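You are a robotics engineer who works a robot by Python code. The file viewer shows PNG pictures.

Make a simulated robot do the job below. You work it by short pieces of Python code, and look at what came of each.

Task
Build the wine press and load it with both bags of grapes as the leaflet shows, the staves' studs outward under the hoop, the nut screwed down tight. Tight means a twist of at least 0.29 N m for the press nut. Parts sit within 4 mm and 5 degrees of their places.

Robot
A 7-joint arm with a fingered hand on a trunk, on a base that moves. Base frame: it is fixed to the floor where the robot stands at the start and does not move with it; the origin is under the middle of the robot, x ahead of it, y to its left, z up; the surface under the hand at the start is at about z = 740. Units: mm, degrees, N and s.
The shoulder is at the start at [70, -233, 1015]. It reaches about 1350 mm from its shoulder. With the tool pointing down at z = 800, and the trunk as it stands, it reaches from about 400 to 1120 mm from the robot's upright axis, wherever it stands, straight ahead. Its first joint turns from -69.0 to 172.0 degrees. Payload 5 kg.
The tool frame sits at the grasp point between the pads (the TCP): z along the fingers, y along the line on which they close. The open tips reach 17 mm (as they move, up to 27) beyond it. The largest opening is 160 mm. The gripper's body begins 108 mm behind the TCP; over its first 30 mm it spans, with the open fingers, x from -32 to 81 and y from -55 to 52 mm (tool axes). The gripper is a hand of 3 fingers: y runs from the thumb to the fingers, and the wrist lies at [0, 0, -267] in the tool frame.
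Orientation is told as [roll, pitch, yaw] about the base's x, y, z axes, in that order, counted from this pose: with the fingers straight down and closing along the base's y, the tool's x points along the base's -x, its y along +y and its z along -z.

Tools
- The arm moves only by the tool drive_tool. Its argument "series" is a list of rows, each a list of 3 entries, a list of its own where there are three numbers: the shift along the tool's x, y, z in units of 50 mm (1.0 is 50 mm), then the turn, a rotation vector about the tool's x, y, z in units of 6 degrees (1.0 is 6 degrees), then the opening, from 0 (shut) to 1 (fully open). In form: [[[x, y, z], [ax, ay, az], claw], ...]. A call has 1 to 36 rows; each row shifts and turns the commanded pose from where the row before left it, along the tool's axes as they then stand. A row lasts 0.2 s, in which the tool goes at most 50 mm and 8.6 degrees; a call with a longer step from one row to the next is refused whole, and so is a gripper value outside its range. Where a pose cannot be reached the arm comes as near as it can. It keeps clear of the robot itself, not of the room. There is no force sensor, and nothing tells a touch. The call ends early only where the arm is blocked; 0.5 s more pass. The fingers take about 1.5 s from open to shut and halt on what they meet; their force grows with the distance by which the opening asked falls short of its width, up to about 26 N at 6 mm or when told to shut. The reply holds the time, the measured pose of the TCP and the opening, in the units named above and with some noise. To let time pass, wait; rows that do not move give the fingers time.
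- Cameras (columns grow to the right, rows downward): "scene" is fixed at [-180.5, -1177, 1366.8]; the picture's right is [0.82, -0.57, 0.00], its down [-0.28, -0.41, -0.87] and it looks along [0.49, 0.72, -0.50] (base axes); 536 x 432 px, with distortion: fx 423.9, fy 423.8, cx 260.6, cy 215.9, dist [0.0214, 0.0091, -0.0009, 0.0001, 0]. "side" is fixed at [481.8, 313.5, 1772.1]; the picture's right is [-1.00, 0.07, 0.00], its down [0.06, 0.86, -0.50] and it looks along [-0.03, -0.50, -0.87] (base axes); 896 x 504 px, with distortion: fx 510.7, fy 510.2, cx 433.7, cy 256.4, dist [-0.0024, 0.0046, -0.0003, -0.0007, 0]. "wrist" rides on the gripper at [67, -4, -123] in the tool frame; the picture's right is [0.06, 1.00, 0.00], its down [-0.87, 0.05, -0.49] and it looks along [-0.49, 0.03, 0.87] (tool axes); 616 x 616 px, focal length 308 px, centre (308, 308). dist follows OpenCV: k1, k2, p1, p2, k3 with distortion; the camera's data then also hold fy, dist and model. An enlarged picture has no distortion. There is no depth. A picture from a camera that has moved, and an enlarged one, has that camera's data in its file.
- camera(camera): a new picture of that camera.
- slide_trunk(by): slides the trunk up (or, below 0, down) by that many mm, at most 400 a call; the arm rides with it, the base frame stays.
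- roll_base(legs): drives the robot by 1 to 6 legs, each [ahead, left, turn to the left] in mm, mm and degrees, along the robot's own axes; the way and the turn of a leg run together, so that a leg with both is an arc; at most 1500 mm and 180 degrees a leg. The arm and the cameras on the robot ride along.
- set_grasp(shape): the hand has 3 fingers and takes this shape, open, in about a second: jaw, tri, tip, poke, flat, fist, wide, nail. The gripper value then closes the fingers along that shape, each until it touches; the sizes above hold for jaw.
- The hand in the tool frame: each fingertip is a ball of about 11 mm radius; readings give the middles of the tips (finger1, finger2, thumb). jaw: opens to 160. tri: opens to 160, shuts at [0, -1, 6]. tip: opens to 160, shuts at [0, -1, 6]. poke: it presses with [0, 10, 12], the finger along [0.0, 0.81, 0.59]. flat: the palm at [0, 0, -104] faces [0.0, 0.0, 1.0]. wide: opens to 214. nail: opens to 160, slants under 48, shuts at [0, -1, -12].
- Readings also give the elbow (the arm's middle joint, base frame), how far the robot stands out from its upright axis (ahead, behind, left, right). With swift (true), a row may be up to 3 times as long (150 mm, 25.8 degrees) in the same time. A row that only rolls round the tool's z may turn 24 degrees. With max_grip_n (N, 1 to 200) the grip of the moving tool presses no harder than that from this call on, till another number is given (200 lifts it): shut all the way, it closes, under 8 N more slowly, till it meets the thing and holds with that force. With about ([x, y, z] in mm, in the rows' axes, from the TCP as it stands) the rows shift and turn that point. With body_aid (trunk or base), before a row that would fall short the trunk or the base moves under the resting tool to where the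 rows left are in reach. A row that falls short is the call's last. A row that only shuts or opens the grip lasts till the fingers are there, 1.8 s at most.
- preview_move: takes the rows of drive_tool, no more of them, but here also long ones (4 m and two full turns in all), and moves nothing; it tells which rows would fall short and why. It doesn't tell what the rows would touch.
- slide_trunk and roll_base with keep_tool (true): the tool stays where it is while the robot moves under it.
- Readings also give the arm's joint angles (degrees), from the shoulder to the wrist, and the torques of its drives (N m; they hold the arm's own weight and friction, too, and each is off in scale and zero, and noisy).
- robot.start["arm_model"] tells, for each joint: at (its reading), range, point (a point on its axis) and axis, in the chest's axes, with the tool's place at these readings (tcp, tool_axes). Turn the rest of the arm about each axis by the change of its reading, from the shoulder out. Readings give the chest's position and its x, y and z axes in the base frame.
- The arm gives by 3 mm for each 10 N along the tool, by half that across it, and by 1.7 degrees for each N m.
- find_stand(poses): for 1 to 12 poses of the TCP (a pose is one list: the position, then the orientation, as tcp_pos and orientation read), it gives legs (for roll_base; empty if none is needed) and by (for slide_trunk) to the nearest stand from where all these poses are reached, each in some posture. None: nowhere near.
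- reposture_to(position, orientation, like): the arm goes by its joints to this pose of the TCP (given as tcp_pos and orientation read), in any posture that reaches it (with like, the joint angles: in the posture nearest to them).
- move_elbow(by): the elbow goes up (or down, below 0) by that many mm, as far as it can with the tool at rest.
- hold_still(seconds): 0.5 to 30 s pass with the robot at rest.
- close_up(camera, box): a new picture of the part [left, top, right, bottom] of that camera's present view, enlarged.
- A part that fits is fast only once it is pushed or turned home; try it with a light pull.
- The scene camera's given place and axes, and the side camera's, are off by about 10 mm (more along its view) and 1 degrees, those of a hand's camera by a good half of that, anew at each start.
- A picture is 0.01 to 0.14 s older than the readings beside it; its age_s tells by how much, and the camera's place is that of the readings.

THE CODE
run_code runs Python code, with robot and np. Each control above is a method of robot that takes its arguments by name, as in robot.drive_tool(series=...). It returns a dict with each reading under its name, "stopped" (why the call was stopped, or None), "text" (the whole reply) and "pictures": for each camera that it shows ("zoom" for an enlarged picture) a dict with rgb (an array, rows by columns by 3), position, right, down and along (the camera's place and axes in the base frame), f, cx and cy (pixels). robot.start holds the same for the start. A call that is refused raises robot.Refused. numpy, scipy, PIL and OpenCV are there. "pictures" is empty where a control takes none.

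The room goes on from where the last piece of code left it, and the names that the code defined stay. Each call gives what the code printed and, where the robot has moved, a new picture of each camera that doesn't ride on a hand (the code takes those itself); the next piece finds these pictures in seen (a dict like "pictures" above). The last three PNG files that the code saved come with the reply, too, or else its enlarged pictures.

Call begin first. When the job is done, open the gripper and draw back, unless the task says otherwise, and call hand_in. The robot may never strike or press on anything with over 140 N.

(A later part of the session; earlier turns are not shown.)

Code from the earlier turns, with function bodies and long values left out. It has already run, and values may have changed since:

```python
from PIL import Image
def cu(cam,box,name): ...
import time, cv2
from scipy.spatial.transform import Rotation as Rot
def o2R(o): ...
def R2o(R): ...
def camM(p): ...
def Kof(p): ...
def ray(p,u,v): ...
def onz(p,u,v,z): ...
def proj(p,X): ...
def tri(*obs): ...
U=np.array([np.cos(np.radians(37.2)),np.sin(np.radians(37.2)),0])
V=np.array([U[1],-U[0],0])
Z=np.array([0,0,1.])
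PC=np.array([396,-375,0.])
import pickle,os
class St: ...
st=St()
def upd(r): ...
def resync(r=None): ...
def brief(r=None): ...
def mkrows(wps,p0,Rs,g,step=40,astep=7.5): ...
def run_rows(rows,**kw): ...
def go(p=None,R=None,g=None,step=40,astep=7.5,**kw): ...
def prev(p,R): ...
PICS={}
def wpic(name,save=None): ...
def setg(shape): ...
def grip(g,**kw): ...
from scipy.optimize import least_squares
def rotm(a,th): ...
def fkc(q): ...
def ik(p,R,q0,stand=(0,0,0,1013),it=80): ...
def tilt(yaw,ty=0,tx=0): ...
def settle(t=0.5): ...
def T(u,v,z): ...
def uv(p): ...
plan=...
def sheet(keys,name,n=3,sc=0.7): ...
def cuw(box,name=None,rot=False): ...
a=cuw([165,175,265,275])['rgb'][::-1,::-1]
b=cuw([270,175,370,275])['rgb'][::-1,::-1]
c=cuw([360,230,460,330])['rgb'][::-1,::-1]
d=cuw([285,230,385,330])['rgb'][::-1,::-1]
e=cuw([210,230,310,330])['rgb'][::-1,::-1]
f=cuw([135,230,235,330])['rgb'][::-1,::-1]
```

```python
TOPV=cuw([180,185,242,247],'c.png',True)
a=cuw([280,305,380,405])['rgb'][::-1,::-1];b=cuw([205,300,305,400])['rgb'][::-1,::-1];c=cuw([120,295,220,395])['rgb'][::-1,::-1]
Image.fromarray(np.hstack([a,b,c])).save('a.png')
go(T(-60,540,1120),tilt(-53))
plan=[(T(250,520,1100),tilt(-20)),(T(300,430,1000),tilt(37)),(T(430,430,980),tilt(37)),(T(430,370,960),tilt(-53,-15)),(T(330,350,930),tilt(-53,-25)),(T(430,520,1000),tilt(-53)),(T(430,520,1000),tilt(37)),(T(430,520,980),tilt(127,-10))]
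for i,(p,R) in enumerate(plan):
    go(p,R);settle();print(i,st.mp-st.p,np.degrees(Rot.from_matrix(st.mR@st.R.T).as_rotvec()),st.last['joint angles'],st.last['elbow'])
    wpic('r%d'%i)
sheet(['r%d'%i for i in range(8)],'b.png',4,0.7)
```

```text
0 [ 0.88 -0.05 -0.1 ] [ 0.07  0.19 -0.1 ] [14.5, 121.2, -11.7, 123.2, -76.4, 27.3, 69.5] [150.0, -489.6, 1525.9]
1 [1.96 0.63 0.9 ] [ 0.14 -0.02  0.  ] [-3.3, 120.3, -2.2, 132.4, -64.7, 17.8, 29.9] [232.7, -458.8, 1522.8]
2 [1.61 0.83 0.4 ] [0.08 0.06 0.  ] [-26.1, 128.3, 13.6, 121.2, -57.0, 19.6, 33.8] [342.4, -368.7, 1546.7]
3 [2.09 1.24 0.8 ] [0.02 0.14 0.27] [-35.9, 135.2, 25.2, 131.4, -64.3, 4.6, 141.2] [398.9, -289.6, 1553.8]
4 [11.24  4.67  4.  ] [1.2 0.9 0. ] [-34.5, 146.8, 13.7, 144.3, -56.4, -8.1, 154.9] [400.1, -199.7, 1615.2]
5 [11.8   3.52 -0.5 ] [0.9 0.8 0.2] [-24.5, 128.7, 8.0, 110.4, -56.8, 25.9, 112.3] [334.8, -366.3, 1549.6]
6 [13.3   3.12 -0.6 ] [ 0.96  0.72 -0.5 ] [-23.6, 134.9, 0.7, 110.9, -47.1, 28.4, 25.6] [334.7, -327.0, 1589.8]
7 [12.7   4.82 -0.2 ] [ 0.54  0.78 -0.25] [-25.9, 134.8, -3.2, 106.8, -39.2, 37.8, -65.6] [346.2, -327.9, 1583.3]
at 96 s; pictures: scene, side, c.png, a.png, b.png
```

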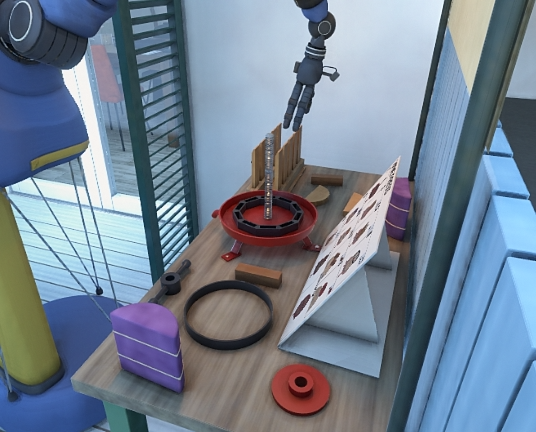

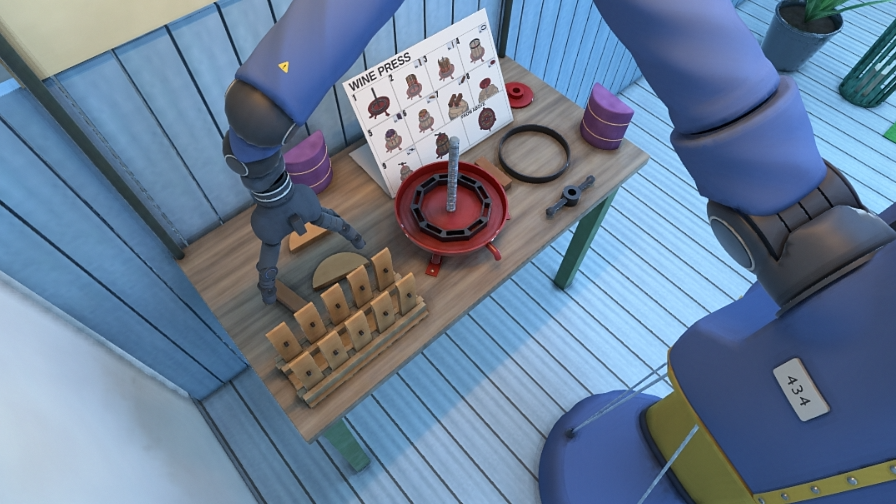

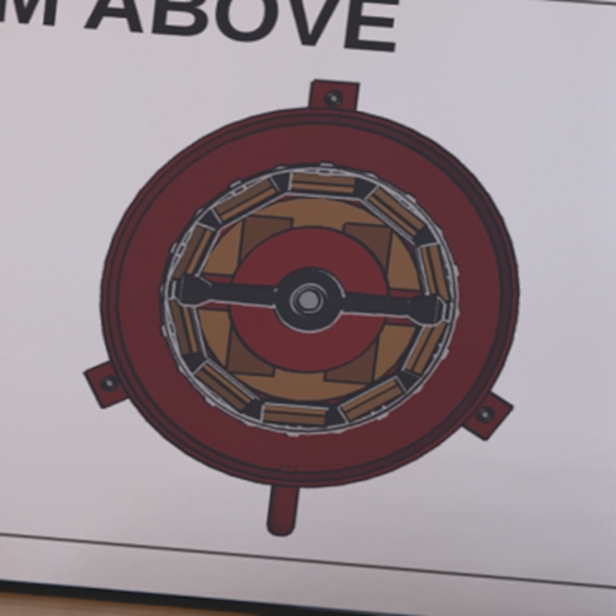

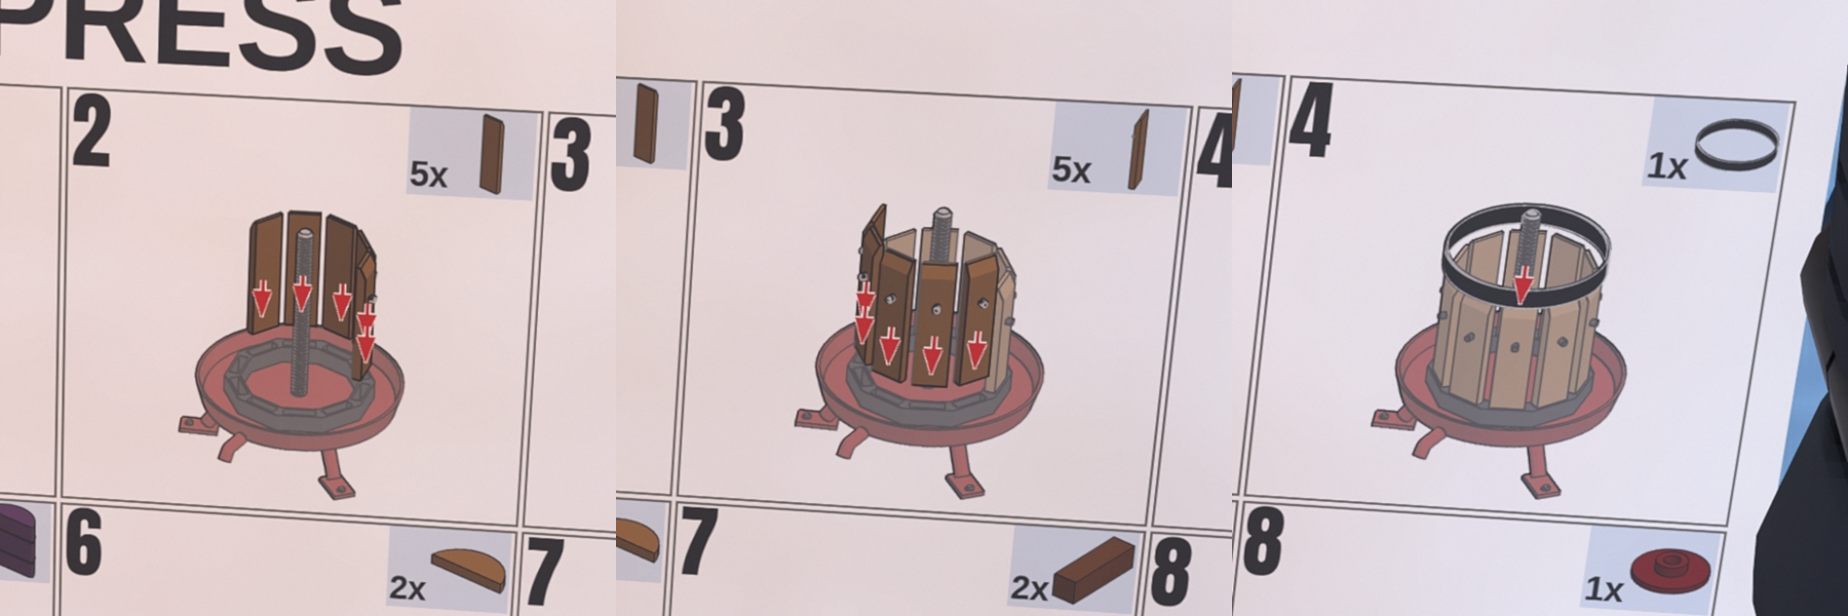

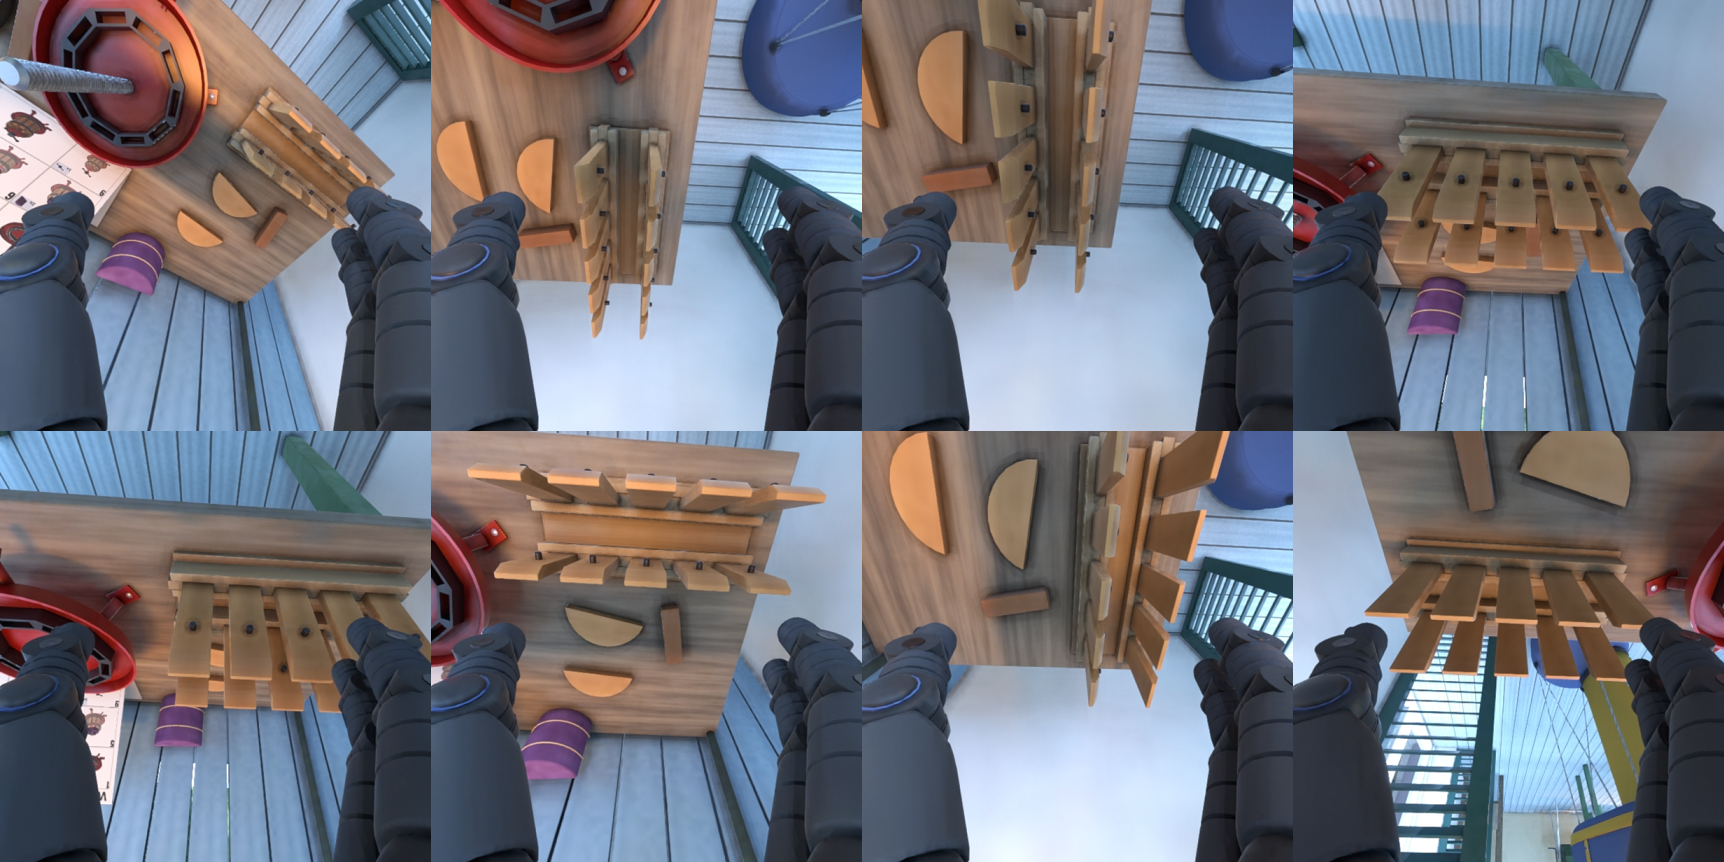

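```python
resync()
def run_rows(rows,tol=5,**kw):
    for i in range(0,len(rows),36):
        ch=rows[i:i+36]
        r=upd(robot.drive_tool(series=ch,**kw))
        for s,a,g in ch:
            st.p=st.p+st.R@(np.array(s)*50); st.R=st.R@Rot.from_rotvec(np.radians(np.array(a)*6)).as_matrix(); st.g=g
        first=r['text'].split('\n')[0]
        if r['stopped'] or not first.startswith('t:'):
            print('STOPPED:',r['stopped']); print(r['text']); resync(r); raise RuntimeError('stopped')
        if np.linalg.norm(st.mp-st.p)>tol:
            print('DEVIATION',st.mp-st.p); print(r['text']); raise RuntimeError('deviation')
    return r
keys=[k for k in PICS if k[0] in 'cr']
for k in keys:
    p=PICS[k];R=o2R(p['ori']);print(k,R.T@(p['position']-p['tcp']),np.degrees(Rot.from_matrix(R.T@camM(p)).as_rotvec()))
print(np.array(st.last['chest position']),st.last['robot x, y, heading'])
pickle.dump(PICS,open('pics.pkl','wb'))
```

```text
c0 [  65.52   -4.12 -121.8 ] [-23.6  -22.13  84.47]
c1 [  66.06   -1.36 -121.71] [-23.46 -22.26  84.26]
c2 [  67.46   -3.96 -122.39] [-23.72 -22.22  84.36]
c3 [  67.52   -4.68 -121.28] [-23.55 -22.09  84.47]
c4 [  67.14   -4.37 -121.18] [-23.66 -22.25  84.24]
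c5 [  65.62   -1.1  -122.42] [-23.63 -22.25  84.4 ]
c6 [  65.41   -4.44 -122.35] [-23.73 -22.36  84.39]
c7 [  66.23   -4.71 -122.75] [-23.73 -22.17  84.41]
c8 [  66.94   -4.1  -121.99] [-23.65 -22.15  84.34]
c9 [  67.37   -5.49 -122.84] [-23.42 -22.12  84.35]
c10 [  67.37   -4.3  -123.36] [-23.65 -22.17  84.54]
c11 [  66.66   -3.49 -122.32] [-23.59 -22.21  84.35]
r0 [  65.76   -1.87 -120.37] [-23.72 -22.22  84.39]
r1 [  66.6    -5.04 -120.83] [-23.54 -22.13  84.43]
r2 [  65.63   -5.3  -121.41] [-23.57 -22.26  84.54]
r3 [  67.75   -4.67 -121.81] [-23.64 -22.2   84.45]
r4 [  68.28   -2.61 -121.4 ] [-23.73 -22.16  84.28]
r5 [  66.76   -2.72 -122.82] [-23.62 -22.12  84.44]
r6 [  65.03   -1.95 -121.77] [-23.6  -22.17  84.17]
r7 [  67.35   -5.63 -120.85] [-23.49 -22.33  84.2 ]
[-122.8  167.4 1243.4] [-125.6, 172.2, 20.2]
at 96 s; pictures: none, as the robot has not moved
```

```python
t0=time.time()
sift=cv2.SIFT_create(nfeatures=5000,contrastThreshold=0.012)
mask=np.full((616,616),255,np.uint8)
cv2.fillPoly(mask,[np.array([[0,330],[30,290],[100,262],[145,280],[135,430],[165,616],[0,616]]),np.array([[616,310],[540,255],[490,265],[462,340],[485,440],[468,616],[616,616]])],0)
F={}
for k in keys:
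    g=cv2.cvtColor(PICS[k]['rgb'],cv2.COLOR_RGB2GRAY)
    kp,de=sift.detectAndCompute(g,mask)
    de=np.sqrt(de/de.sum(1,keepdims=True)).astype(np.float32)
    F[k]=(np.array([x.pt for x in kp])-0.25,de)
print({k:len(F[k][0]) for k in keys})
def rays(p,uvs):
    d=np.c_[(uvs[:,0]-p['cx'])/p['f'],(uvs[:,1]-p['cy'])/p['f'],np.ones(len(uvs))]@camM(p).T
    return d/np.linalg.norm(d,axis=1)[:,None]
MT=[]
bf=cv2.BFMatcher()
for i,a in enumerate(keys):
    for b in keys[i+1:]:
        m=bf.knnMatch(F[a][1],F[b][1],k=2)
        m=np.array([(x.queryIdx,x.trainIdx) for x,y in m if x.distance<0.75*y.distance])
        if len(m)==0: continue
        da=rays(PICS[a],F[a][0][m[:,0]]);db=rays(PICS[b],F[b][0][m[:,1]]);bl=PICS[b]['position']-PICS[a]['position']
        n=np.cross(da,db);nn=np.linalg.norm(n,axis=1)+1e-9
        ta=np.einsum('ij,ij->i',np.cross(bl,db),n)/nn**2
        dist=np.abs(n@bl)/nn
        X=PICS[a]['position']+da*ta[:,None]
        ok=(dist<ta*0.025+4)&(ta>100)&(ta<1500)&(X@V>300)&(X[:,2]>700)&(nn>0.05)&(np.linalg.norm(X[:,:2]-PC[:2],axis=1)>20)
        for x in m[ok]: MT.append((a,x[0],b,x[1]))
print(len(MT),time.time()-t0)
par={}
def fnd(x):
    while par.setdefault(x,x)!=x: x=par[x]
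    return x
for a,i,b,j in MT: par[fnd((a,i))]=fnd((b,j))
tr={}
for x in list(par): tr.setdefault(fnd(x),[]).append(x)
TR=[t for t in tr.values() if len(t)>=3 and len(set(k for k,_ in t))==len(t)]
print(len(TR),{k:sum(any(kk==k for kk,_ in t) for t in TR) for k in keys})
```

```text
{'c0': 1620, 'c1': 1816, 'c2': 1619, 'c3': 2005, 'c4': 1995, 'c5': 1844, 'c6': 2152, 'c7': 1971, 'c8': 2003, 'c9': 2493, 'c10': 2081, 'c11': 1543, 'r0': 1690, 'r1': 1077, 'r2': 915, 'r3': 1225, 'r4': 1197, 'r5': 1030, 'r6': 870, 'r7': 1389}
8856 21.182740211486816
866 {'c0': 262, 'c1': 347, 'c2': 404, 'c3': 417, 'c4': 354, 'c5': 270, 'c6': 351, 'c7': 141, 'c8': 170, 'c9': 239, 'c10': 173, 'c11': 278, 'r0': 182, 'r1': 37, 'r2': 26, 'r3': 8, 'r4': 16, 'r5': 49, 'r6': 37, 'r7': 4}
at 96 s; pictures: none, as the robot has not moved
```

```python
from scipy.sparse import lil_matrix
t0=time.time()
mt0=np.mean([o2R(PICS[k]['ori']).T@(PICS[k]['position']-PICS[k]['tcp']) for k in keys],0)
mR0=Rot.from_matrix(np.array([o2R(PICS[k]['ori']).T@camM(PICS[k]) for k in keys])).mean().as_matrix()
def toolpose(p):
    Rc=Rot.from_matrix(camM(p)).as_matrix()@mR0.T
    R=Rot.from_matrix(np.array([Rc,o2R(p['ori'])])).mean().as_matrix()
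    return (p['position']-R@mt0+p['tcp'])/2,R
TP=[toolpose(PICS[k]) for k in keys];TPp=np.array([t[0] for t in TP]);TPR=np.array([t[1] for t in TP])
ki={k:i for i,k in enumerate(keys)};nk=len(keys)
def BA(TR,x0=None,nfev=40):
    ci=np.array([ki[k] for t in TR for k,_ in t]);pi=np.array([j for j,t in enumerate(TR) for _ in t]);uvs=np.array([F[k][0][i] for t in TR for k,i in t])
    X0=np.array([tri(*[(PICS[k],*F[k][0][i]) for k,i in t])[0] for t in TR])
    def parts(x):
        return x[:3],x[3:6],x[6:9],x[9:9+6*nk].reshape(nk,6),x[9+6*nk:].reshape(-1,3)
    def rep(x):
        dt,dr,f,d,X=parts(x)
        R=Rot.from_rotvec(np.radians(d[:,3:])).as_matrix()@TPR;p=TPp+d[:,:3]
        Rc=R@(Rot.from_rotvec(np.radians(dr)).as_matrix()@mR0);pc=p+R@(mt0+dt)
        c=np.einsum('nji,nj->ni',Rc[ci],X[pi]-pc[ci])
        return np.c_[308+f[1]+(308.4+f[0])*c[:,0]/c[:,2],308+f[2]+(308.4+f[0])*c[:,1]/c[:,2]]-uvs
    def res(x):
        dt,dr,f,d,X=parts(x);e=rep(x)/0.35
        e=e*np.sqrt(np.log1p((e**2).sum(1,keepdims=True)/2)*2/((e**2).sum(1,keepdims=True)+1e-12))
        return np.r_[e.ravel(),(d/np.array([.6,.6,.6,.08,.08,.08])).ravel(),dt/8,dr/1,f/0.4]
    x=np.r_[np.zeros(9+6*nk) if x0 is None else x0[:9+6*nk],X0.ravel()]
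    S=lil_matrix((len(res(x)),len(x)),dtype=int);n=len(ci)
    for a in range(2):
        rr=np.arange(n)*2+a
        for j in range(9):S[rr,j]=1
        for j in range(6):S[rr,9+6*ci+j]=1
        for j in range(3):S[rr,9+6*nk+3*pi+j]=1
    for j in range(6*nk):S[2*n+j,9+j]=1
    for j in range(9):S[2*n+6*nk+j,j]=1
    from scipy.optimize._numdiff import approx_derivative,group_columns
    from scipy.sparse.linalg import spsolve
    import scipy.sparse as sp
    S=S.tocsr();gc=group_columns(S)
    for it in range(nfev):
        e=rep(x)/0.35;s=[30,20,10,6,4,3][it] if it<6 else 2
        w=np.repeat(1/np.sqrt(1+(e**2).sum(1)/s**2),2)
        def rw(x):
            dt,dr,f,d,X=parts(x)
            return np.r_[rep(x).ravel()/0.35*w,(d/np.array([.6,.6,.6,.08,.08,.08])).ravel(),dt/8,dr/1,f/0.4]
        J=approx_derivative(rw,x,method='2-point',abs_step=1e-4,sparsity=(S,gc));r=rw(x)
        H=(J.T@J+1e-4*sp.eye(len(x))).tocsc();x=x-spsolve(H,J.T@r)
    return x,np.linalg.norm(rep(x),axis=1),pi
x,e,pi=BA(TR,nfev=14)
print(x[:9],np.median(e),np.percentile(e,90),time.time()-t0)
d=x[9:9+6*nk].reshape(nk,6)
for k in keys:
    i=ki[k];p=PICS[k];R=Rot.from_rotvec(np.radians(d[i,3:])).as_matrix()@TPR[i]
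    print(k,d[i],'vs cmd',TPp[i]+d[i,:3]-p['cmd'][0],np.degrees(Rot.from_matrix(R@p['cmd'][1].T).as_rotvec()))
XB=x[9+6*nk:].reshape(-1,3)
m=(XB[:,2]<748)&(XB[:,2]>725);print('table z',m.sum(),np.median(XB[m,2]))
```

```text
[ 1.73 -2.36  5.48 -0.05  0.27  0.23 -0.01 -0.35 -0.36] 0.2627283921450678 1.9597441115366745 3.5813422203063965
c0 [-0.05  0.1   0.61  0.01 -0.05 -0.07] vs cmd [1.46 1.19 0.96] [-0.08 -0.22 -0.  ]
c1 [ 0.31 -0.54 -0.42 -0.05 -0.02  0.06] vs cmd [0.57 0.45 0.29] [ 0.17 -0.04  0.11]
c2 [-0.7   0.48 -0.14 -0.01 -0.03  0.02] vs cmd [0.34 0.75 0.24] [-0.09  0.   -0.07]
c3 [-0.85  0.13  0.11 -0.08 -0.02 -0.08] vs cmd [0.41 0.74 0.18] [ 0.08 -0.04 -0.01]
c4 [ 0.24 -0.31 -0.3  -0.02  0.01  0.04] vs cmd [0.66 0.15 0.31] [-0.01 -0.23  0.07]
c5 [ 0.26  0.57 -0.16  0.01 -0.01  0.08] vs cmd [0.88 0.44 0.22] [ 0.16 -0.04 -0.24]
c6 [-0.04 -0.75  0.3   0.05  0.01  0.  ] vs cmd [1.67 1.03 0.46] [ 0.29 -0.04 -0.  ]
c7 [ 0.21  0.37 -0.11 -0.02  0.02 -0.04] vs cmd [0.84 0.16 0.54] [-0.22 -0.21 -0.15]
c8 [ 0.24 -0.2  -0.37  0.   -0.03 -0.05] vs cmd [ 1.13 -0.06 -0.71] [ 0.05 -0.1  -0.13]
c9 [ 0.41 -0.17 -0.1   0.1  -0.04 -0.04] vs cmd [0.22 0.62 0.53] [ 0.16  0.07 -0.22]
c10 [-0.01 -0.16  0.07  0.    0.01 -0.08] vs cmd [ 1.92  0.82 -0.29] [0.37 0.07 0.04]
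c11 [-0.01  0.16  0.33  0.04 -0.02  0.01] vs cmd [ 0.96  0.25 -0.68] [ 0.34 -0.24  0.05]
r0 [ 0.21 -0.19  0.07  0.05  0.   -0.03] vs cmd [ 1.87  0.53 -0.76] [ 0.13  0.15 -0.14]
r1 [-0.1   0.85  0.77 -0.02  0.07 -0.03] vs cmd [2.21 0.95 1.11] [ 0.09  0.09 -0.05]
r2 [-0.06  0.    0.3  -0.09 -0.01  0.04] vs cmd [2.44 0.48 0.46] [-0.02  0.05 -0.04]
r3 [-0.37  0.5   0.47 -0.03 -0.01  0.03] vs cmd [1.05 1.9  1.1 ] [0.   0.1  0.27]
r4 [ 0.35  0.03  0.23 -0.02 -0.04  0.04] vs cmd [11.72  5.62  3.7 ] [1.17 0.84 0.1 ]
r5 [ 0.31  0.   -0.95  0.05  0.03  0.04] vs cmd [12.5   3.93 -0.99] [0.99 0.82 0.22]
r6 [ 0.17 -0.26 -0.48 -0.    0.03  0.09] vs cmd [13.54  4.09 -1.12] [ 0.94  0.74 -0.31]
r7 [-0.5  -0.6  -0.25 -0.02  0.03 -0.02] vs cmd [13.14  4.6  -1.03] [ 0.59  0.72 -0.22]
table z 200 741.325731861528
at 96 s; pictures: none, as the robot has not moved
```

```python
mt=mt0+x[:3];mR=Rot.from_rotvec(np.radians(x[3:6])).as_matrix()@mR0;dcx,dcy=x[7],x[8];xBA=x.copy()
print(mt)
def setcam(p,tp,tR):
    q=dict(p);M=tR@mR;q['position']=tp+tR@mt;q['right'],q['down'],q['along']=M.T;q['tp']=tp;q['tR']=tR;return q
CAL={}
for k in keys:
    i=ki[k];q=setcam(PICS[k],TPp[i]+d[i,:3],Rot.from_rotvec(np.radians(d[i,3:])).as_matrix()@TPR[i]);q['cx']+=dcx;q['cy']+=dcy;CAL[k]=q
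def shot(name=None,box=None,save=None):
    L=st.last
    p=robot.camera(camera='wrist')['pictures']['wrist'] if box is None else cuw(box)
    p['tcp']=np.array(L['tcp_pos']);p['ori']=np.array(L['orientation'])
    tp,tR=toolpose(p);q=setcam(p,tp,tR)
    s=p['f']/308.4
    q['cx']=p['cx']+dcx*s+0.5*(s-1)*0;q['cy']=p['cy']+dcy*s
    if box is not None:
        q['cx']=p['cx']-0.36;q['cy']=p['cy']-0.36
    q['cmd']=(st.p.copy(),st.R.copy());q['tips']=np.array(L['fingertips'])
    if name: CAL[name]=q
    if save: Image.fromarray(q['rgb']).save(save)
    return q
def zbox(X,half):
    p=shot();c=proj(p,X)[0]
    l=int(np.clip(c[0]-half,0,616-2*half));t=int(np.clip(c[1]-half,0,616-2*half))
    return [l,t,l+2*half,t+2*half]
def ortho(p,c,z,half,res,ax=U,ay=-V):
    n=int(2*half/res);g=(np.arange(n)-(n-1)/2)*res
    gx,gy=np.meshgrid(g,-g);P=np.array([c[0],c[1],z])+gx[...,None]*ax+gy[...,None]*ay
    m=proj(p,P.reshape(-1,3)).reshape(n,n,2).astype(np.float32)
    return cv2.remap(p['rgb'],m[...,0],m[...,1],cv2.INTER_CUBIC)
go(T(430,520,1100),tilt(37))
for i,(p,R) in enumerate([(T(150,538,1075),tilt(37)),(T(88,538,1075),tilt(-53)),(T(60,538,1075),tilt(37)),(T(88,520,1075),tilt(127))]):
    go(p,R);settle();shot('p%d'%i);shot('pz%d'%i,zbox([396,-375,815],90))
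    print(CAL['pz%d'%i]['f'],CAL['pz%d'%i]['cx'],CAL['pz%d'%i]['cy'])
ims=[CAL['pz%d'%i]['rgb'] for i in range(4)]
Image.fromarray(np.vstack([np.hstack(ims[:2]),np.hstack(ims[2:])])).save('a.png')
```

```text
[  68.36   -6.16 -116.4 ]
1055.3 293.94 865.4399999999999
1055.3 304.24 666.9399999999999
1055.3 314.44 588.24
1055.3 300.84 728.54
at 113 s; pictures: scene, side, a.png
```

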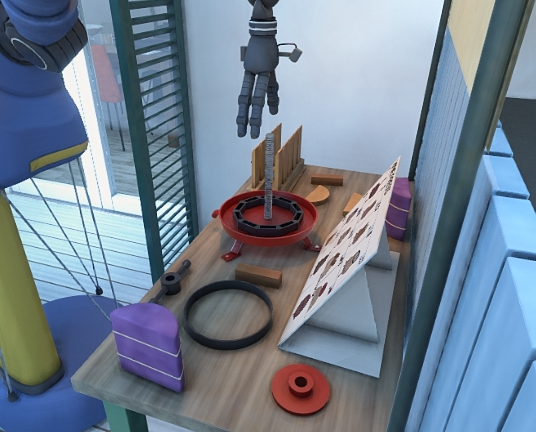

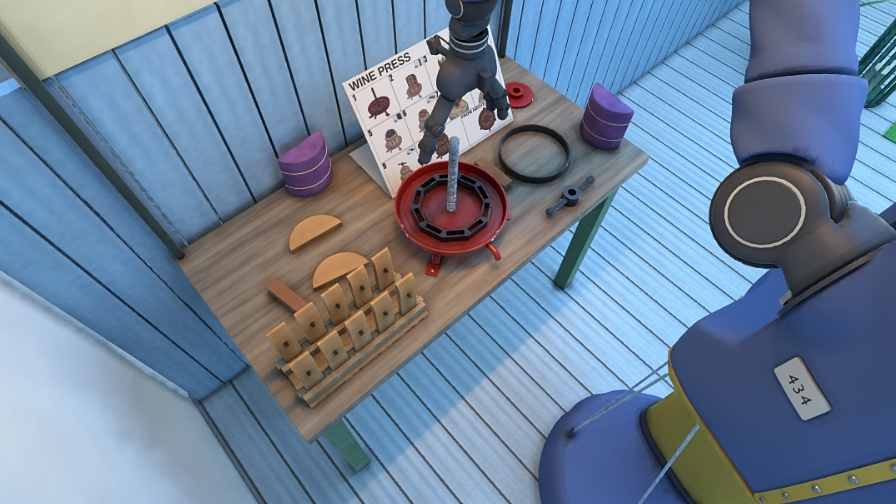

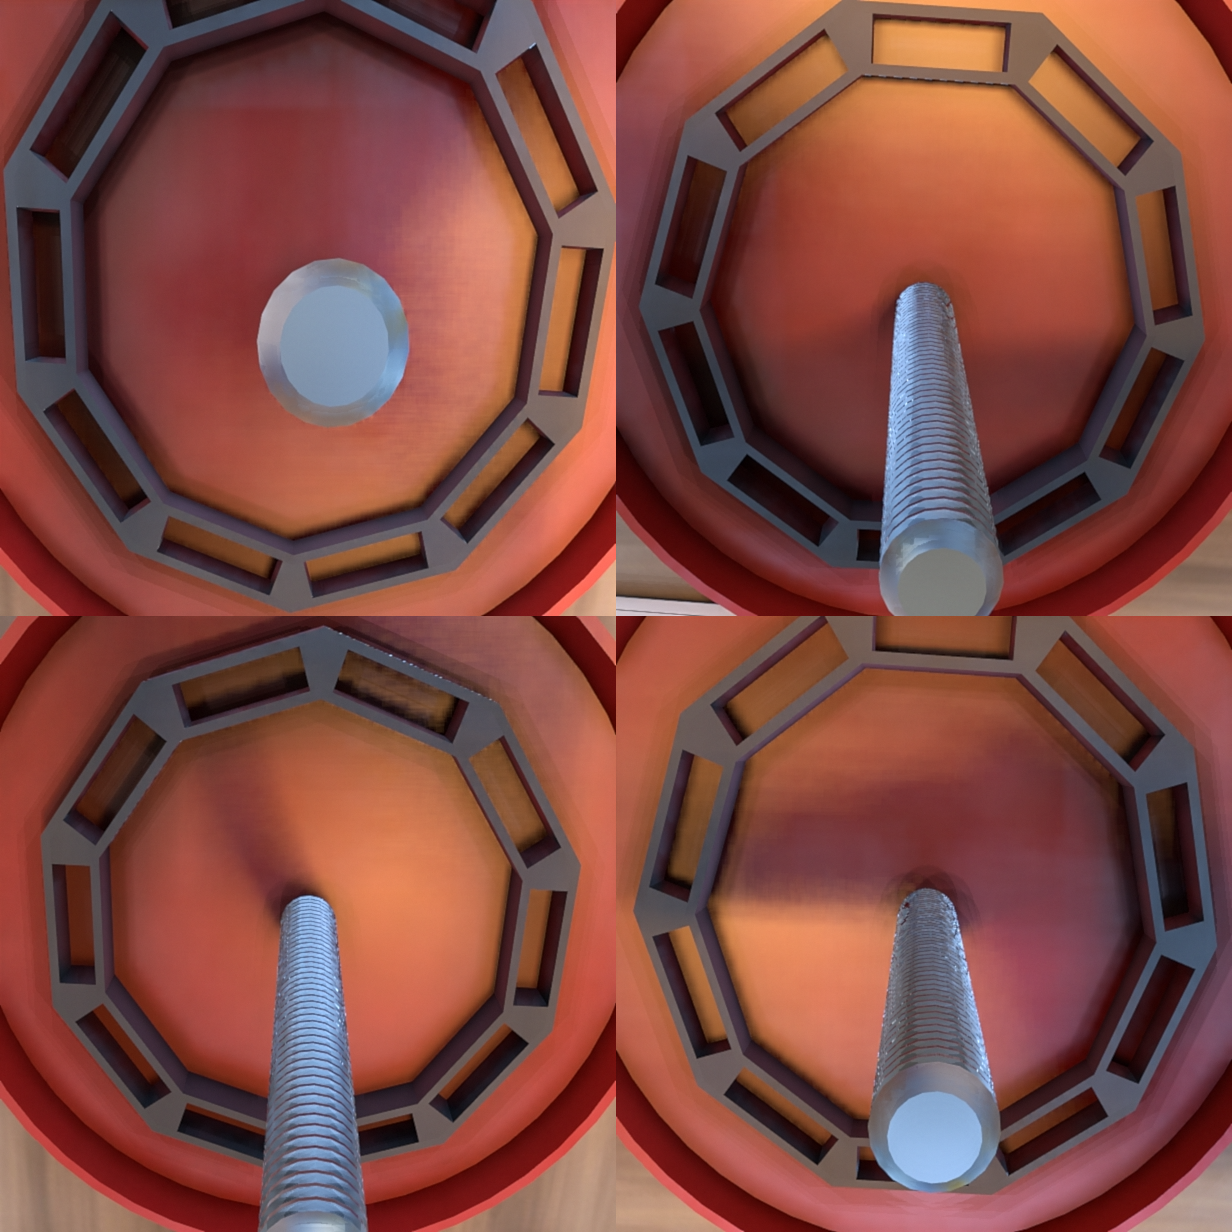

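```python
from scipy.ndimage import map_coordinates,gaussian_filter
def imgf(p,sig=0.9):
    if '_f' not in p: p['_f']=gaussian_filter(p['rgb'].astype(np.float32),(sig,sig,0))
    return p['_f']
def seg(a,b,n=8,m=0.12):
    a=np.array(a,float);b=np.array(b,float);s=np.linspace(m,1-m,n)[:,None];t=(b-a)/np.linalg.norm(b-a)
    return np.c_[a+(b-a)*s,np.tile(t,(n,1))]
def circ(c,r,n=48,a0=0,a1=360):
    a=np.radians(np.linspace(a0,a1,n,endpoint=False));e=np.c_[np.cos(a),np.sin(a),0*a]
    return np.c_[np.array(c)+r*e,-e[:,1],e[:,0],0*a]
def edges(p,S,w,thr=3):
    a=proj(p,S[:,:3]);b=proj(p,S[:,:3]+0.5*S[:,3:6]);t=b-a;t/=np.linalg.norm(t,axis=1)[:,None]+1e-12;n=np.c_[-t[:,1],t[:,0]]
    s=np.arange(-w-1,w+1.01,0.25);I=imgf(p);v=0
    for o in (-1.5,0,1.5):
        P=a[:,None]+n[:,None]*s[None,:,None]+t[:,None]*o
        v=v+np.stack([map_coordinates(I[...,c],[P[...,1],P[...,0]],order=1,mode='nearest') for c in range(3)],-1)/3
    g=np.linalg.norm(v[:,4:]-v[:,:-4],axis=-1);s=s[2:-2]
    lm=np.zeros_like(g,bool);lm[:,1:-1]=(g[:,1:-1]>=g[:,:-2])&(g[:,1:-1]>=g[:,2:])
    sc=np.where(lm,np.sqrt(g)*np.exp(-0.5*(s/(w*0.8))**2),0);j=sc.argmax(1);ii=np.arange(len(j))
    H,Wd=I.shape[:2]
    ok=(g[ii,j]>thr)&(sc[ii,j]>0)&(a[:,0]>3)&(a[:,1]>3)&(a[:,0]<Wd-3)&(a[:,1]<H-3)
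    return a+n*s[j][:,None],n,ok
def efit(model,x0,pics,ws=(8,5,3,2),free=None,prior=None,thr=3,verbose=True):
    x=np.array(x0,float);free=np.arange(len(x)) if free is None else np.array(free);xi=x.copy()
    for w in ws:
        E=[edges(p,model(x,p),w,thr) for p in pics]
        def res(y):
            z=x.copy();z[free]=y
            r=[((proj(p,model(z,p)[:,:3])-e[0])*e[1]).sum(1)[e[2]] for p,e in zip(pics,E)]
            if prior is not None: r.append(((z-xi)/np.array(prior))[free])
            return np.concatenate(r)
        s=least_squares(res,x[free],loss='cauchy',f_scale=max(0.6,w/4),diff_step=None,x_scale=1.0,max_nfev=20);x[free]=s.x
    if verbose: print('fit',x,'n',len(s.fun),'med',round(float(np.median(np.abs(s.fun))),2))
    return x
def overlay(p,S,col=(0,255,0),im=None,sc=1):
    if im is None: im=cv2.resize(p['rgb'],None,fx=sc,fy=sc,interpolation=cv2.INTER_CUBIC).copy()
    for a in proj(p,S[:,:3]):
        if np.abs(a).max()<1e4: cv2.circle(im,tuple(np.round(((a+0.5)*sc-0.5)*16).astype(int).tolist()),16,col,-1,cv2.LINE_AA,4)
    return im
def grid(ims,name,n=2):
    ims=list(ims)
    while len(ims)%n: ims.append(ims[0]*0)
    Image.fromarray(np.vstack([np.hstack(ims[i:i+n]) for i in range(0,len(ims),n)])).save(name)
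def er(a): a=np.radians(a);return np.array([np.cos(a),np.sin(a),0.])
def ring(x,p=None):
    cx,cy,z,a0,ri,ro,hw=x[:7];S=[]
    for k in range(10):
        r=er(a0+36*k);t=er(a0+36*k+90);c=np.array([cx,cy,z])
        S+=[seg(c+r*ri-t*hw,c+r*ri+t*hw),seg(c+r*ro-t*hw,c+r*ro+t*hw),seg(c+r*ri+t*hw,c+r*ro+t*hw,3,.25),seg(c+r*ri-t*hw,c+r*ro-t*hw,3,.25)]
    return np.vstack(S)
A,B=CAL['pz2'],CAL['pz0']
pts=[tri((A,*a),(B,*b)) for a,b in [((52,248),(18,208)),((92,250),(61,210)),((94,366),(66,358)),((60,367),(26,360)),((531,275),(562,246)),((566,275),(603,249)),((549,390),(573,396)),((517,387),(537,392))]]
for q in pts: print(q)
Q=np.array([q[0] for q in pts]);c=Q.mean(0);dv=Q[4:].mean(0)-Q[:4].mean(0);a0=np.degrees(np.arctan2(dv[1],dv[0]));print(c,a0,np.linalg.norm(dv)/2)
PZ=[CAL['pz%d'%i] for i in range(4)]
rr=np.linalg.norm(dv)/2
xr=efit(ring,[c[0],c[1],c[2],a0,rr-6,rr+6,19],PZ,ws=(6,4,3,2))
for p in PZ: efit(ring,xr,[p],ws=(4,3,2),free=[0,1,2,3])
grid([overlay(p,ring(xr)) for p in PZ],'a.png')
```

```text
(array([ 431.05, -456.57,  831.96]), [0.1, 0.1])
(array([ 423.13, -446.45,  832.86]), [0.2, 0.2])
(array([ 453.77, -423.59,  835.82]), [0.2, 0.2])
(array([ 462.18, -432.46,  834.6 ]), [0.0, 0.0])
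(array([ 335.88, -330.54,  834.18]), [0.3, 0.3])
(array([ 328.31, -320.61,  831.68]), [0.1, 0.1])
(array([ 360.19, -297.11,  832.57]), [1.1, 1.1])
(array([ 366.68, -306.46,  832.42]), [1.1, 1.1])
[ 395.15 -376.72  833.26] 126.92841327087828 78.86826191706255
fit [ 396.53 -376.12  828.36  127.07   73.83   86.37   20.29] n 732 med 0.47
fit [ 395.69 -376.78  827.77  127.05   73.83   86.37   20.29] n 190 med 0.04
fit [ 396.5  -376.24  828.47  127.06   73.83   86.37   20.29] n 205 med 0.22
fit [ 396.32 -375.95  828.6   127.06   73.83   86.37   20.29] n 215 med 0.04
fit [ 396.74 -376.1   828.34  127.05   73.83   86.37   20.29] n 203 med 0.23
at 113 s; pictures: a.png
```

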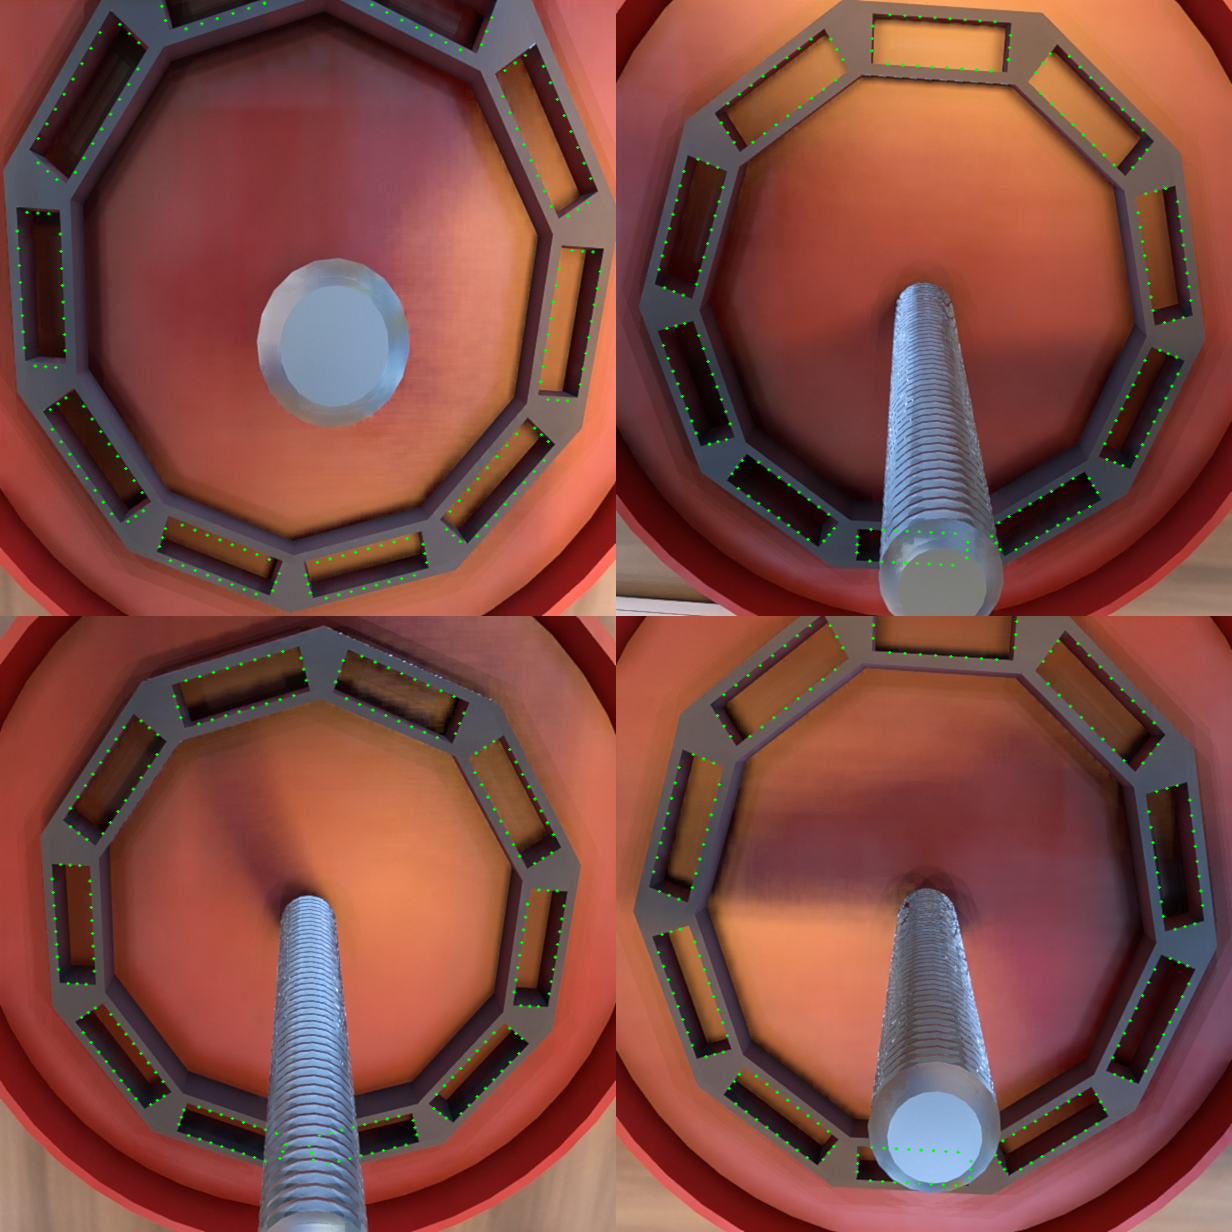

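```python
PW=[CAL[k] for k in ['c0','c1','c2','c3','c4','c5','c6','c7','c8','c9','c10','c11','r0']]
def ring2(x,p=None):
    cx,cy,z,a0,ri,ro,hw=x[:7];S=ring(x)
    if p is not None:
        d=S[:,:2]-p['position'][:2];d/=np.linalg.norm(d,axis=1)[:,None]
    return S
xr2=efit(ring,xr,PW,ws=(3,2,1.5))
for p in PW: efit(ring,xr2,[p],ws=(2,1.5),free=[0,1,2,3])
# spindle top
def spt(x,p=None): return circ([x[0],x[1],x[2]],x[3],32)
print(tri((CAL['pz0'],334,344),(CAL['pz3'],319,522),(CAL['pz1'],327,590)))
print(tri((CAL['c11'],607,240),(CAL['pz0'],334,344)))
grid([CAL[k]['rgb'] for k in ['r3','r5']],'a.png')
grid([CAL[k]['rgb'] for k in ['r4','r7']],'b.png')
grid([CAL[k]['rgb'] for k in ['r2','r6']],'c.png')
```

```text
fit [ 395.98 -376.52  829.51  127.05   73.92   85.81   19.93] n 2684 med 0.25
fit [ 395.82 -376.44  829.58  127.12   73.92   85.81   19.93] n 203 med 0.19
fit [ 396.08 -376.67  829.03  127.08   73.92   85.81   19.93] n 206 med 0.22
fit [ 396.12 -376.78  828.69  127.06   73.92   85.81   19.93] n 205 med 0.25
fit [ 395.98 -376.82  828.64  127.05   73.92   85.81   19.93] n 209 med 0.25
fit [ 396.06 -376.62  829.45  127.02   73.92   85.81   19.93] n 217 med 0.23
fit [ 395.85 -376.6   830.09  127.06   73.92   85.81   19.93] n 212 med 0.24
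fit [ 395.85 -376.55  829.79  127.12   73.92   85.81   19.93] n 197 med 0.21
fit [ 395.94 -376.38  829.77  127.05   73.92   85.81   19.93] n 207 med 0.02
fit [ 396.08 -376.5   829.11  127.03   73.92   85.81   19.93] n 213 med 0.24
fit [ 395.97 -376.46  829.69  127.     73.92   85.81   19.93] n 213 med 0.25
fit [ 396.15 -376.23  830.04  127.05   73.92   85.81   19.93] n 215 med 0.24
fit [ 396.06 -376.65  829.45  127.08   73.92   85.81   19.93] n 176 med 0.23
fit [ 396.05 -376.31  829.79  127.02   73.92   85.81   19.93] n 213 med 0.24
(array([ 396.2 , -376.56, 1039.36]), [1.1, 0.7, 0.4])
(array([ 395.5 , -378.41, 1033.9 ]), [1.6, 1.6])
at 113 s; pictures: a.png, b.png, c.png
```

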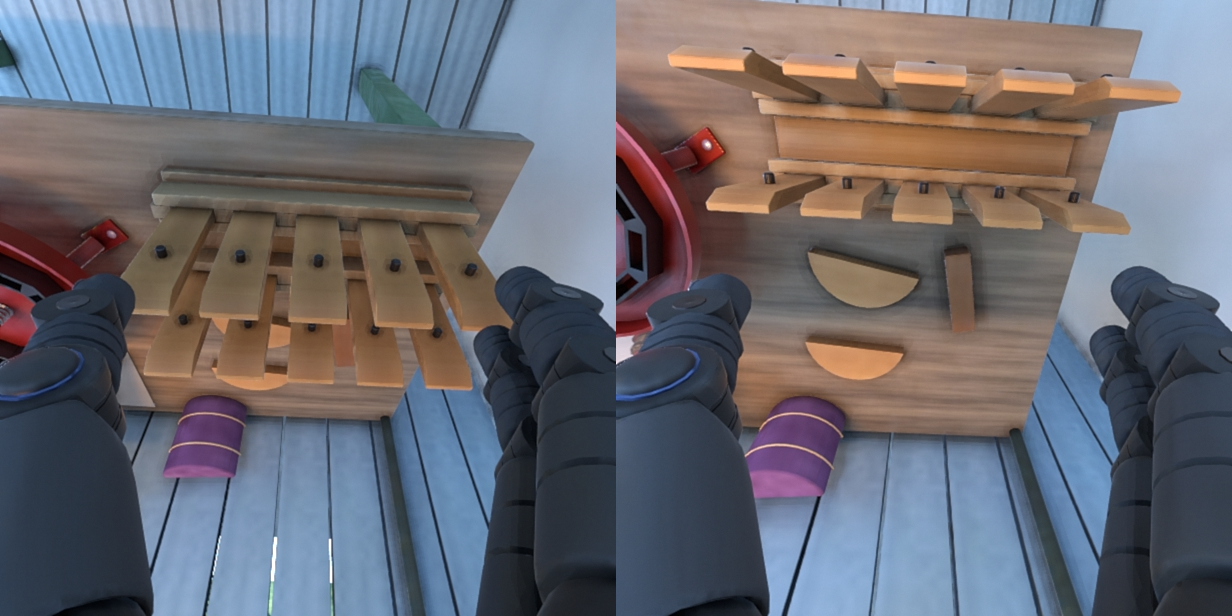

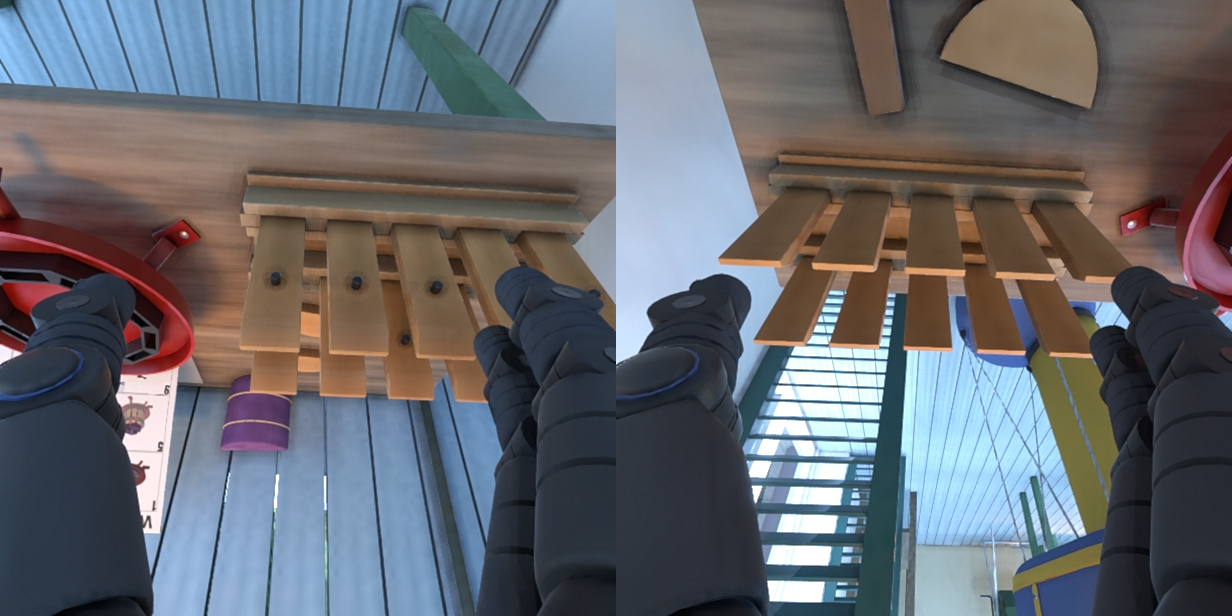

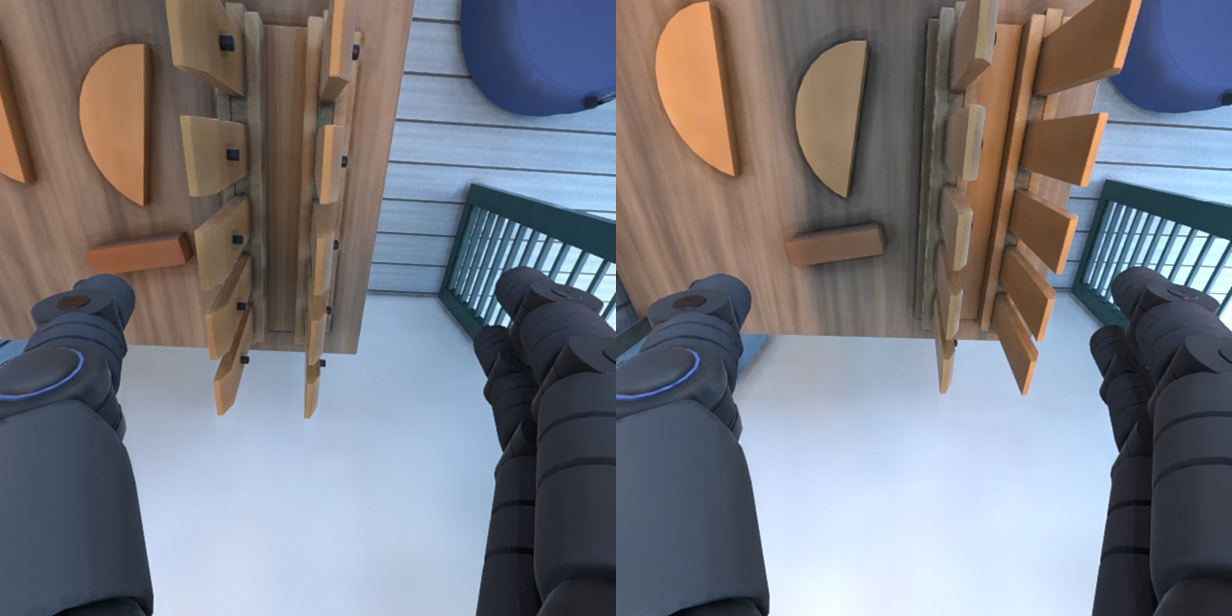

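```python
RC=np.array([396.0,-376.5,0]);RA=127.05;RZ=829.5
r3,r4,r5,r7=[CAL[k] for k in ['r3','r4','r5','r7']]
def t2(*o):
    X,e=tri(*o);print(uv(X),e);return X
print('far row top')
for a,b in [((103,263),(513,233)),((167,267),(455,231)),((196,268),(426,229)),((258,271),(368,226)),((290,273),(335,224)),((349,276),(277,221)),((381,278),(245,219)),((439,280),(185,215))]:
    t2((r7,*a),(r5,*b))
print('near row top')
for a,b in [((139,343),(565,102)),((190,345),(497,97)),((214,346),(457,92)),((263,348),(388,87)),((288,349),(349,84)),((335,351),(279,80)),((359,353),(240,77)),((409,355),(168,73)),((432,356),(127,69))]:
    t2((r7,*a),(r5,*b))
print('studs near row')
for a,b in [((161,251),(275,276)),((240,256),(356,281)),((318,260),(437,286))]: t2((r3,*a),(r4,*b))
print('studs far row')
for a,b in [((183,319),(152,176)),((436,332),(457,196))]: t2((r3,*a),(r5,*b))
print('rack')
t2((r3,172,208),(r4,261,216));t2((r3,161,171),(r4,248,174))
print(uv(RC))
```

```text
far row top
[575.06 502.59 913.25] [0.4, 0.4]
[534.63 503.01 915.35] [0.9, 0.9]
[516.13 503.02 914.79] [0.5, 0.5]
[477.32 503.2  915.39] [1.0, 1.0]
[456.37 503.12 915.7 ] [0.5, 0.5]
[418.83 503.31 916.33] [0.7, 0.7]
[398.38 503.2  916.75] [0.8, 0.8]
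[360.33 503.12 915.86] [0.6, 0.6]
near row top
[574.6  430.05 914.77] [1.4, 1.4]
[535.65 430.13 915.11] [2.2, 2.2]
[515.89 428.81 913.22] [0.5, 0.5]
[477.46 428.88 913.44] [0.9, 0.9]
[456.91 428.7  913.14] [0.3, 0.3]
[419.24 429.25 913.81] [0.2, 0.2]
[399.37 429.28 915.02] [0.5, 0.5]
[360.55 430.   915.6 ] [0.7, 0.7]
[340.5  429.4  915.42] [0.5, 0.5]
studs near row
[317.5  413.92 855.63] [0.5, 0.5]
[378.38 414.01 856.29] [0.4, 0.4]
[438.97 412.26 858.51] [0.2, 0.2]
studs far row
[318.38 487.35 858.84] [0.4, 0.4]
[557.95 488.08 858.27] [0.4, 0.4]
rack
[297.99 419.76 775.79] [0.2, 0.2]
[284.82 395.15 749.22] [0.1, 0.1]
[ 87.79 539.31   0.  ]
at 113 s; pictures: none, as the robot has not moved
```

```python
go(T(300,480,1150),tilt(127));settle()
FIX={'side':np.zeros(6),'scene':np.zeros(6)}
def applyfix(p,d):
    q=dict(p);M=Rot.from_rotvec(np.radians(d[3:])).as_matrix()@camM(p);q['position']=p['position']+d[:3];q['right'],q['down'],q['along']=M.T;return q
def zraw(cam,box):
    p=robot.close_up(camera=cam,box=[int(b) for b in box])['pictures']['zoom'];p['cx']-=0.36;p['cy']-=0.36;return p
zs=[zraw('side',[385,125,525,265]),zraw('side',[255,235,440,410]),zraw('side',[335,0,525,200])]
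zc=[zraw('scene',[205,115,335,265]),zraw('scene',[270,150,420,350])]
Image.fromarray(overlay(zs[0],np.vstack([ring(xr2),circ([396,-376.5,1037],7)]))).save('a.png')
Image.fromarray(overlay(zc[0],np.vstack([ring(xr2),circ([396,-376.5,1037],7)]))).save('b.png')
Image.fromarray(zs[1]['rgb']).save('c.png')
```

```text
at 116 s; pictures: scene, side, a.png, b.png, c.png
```

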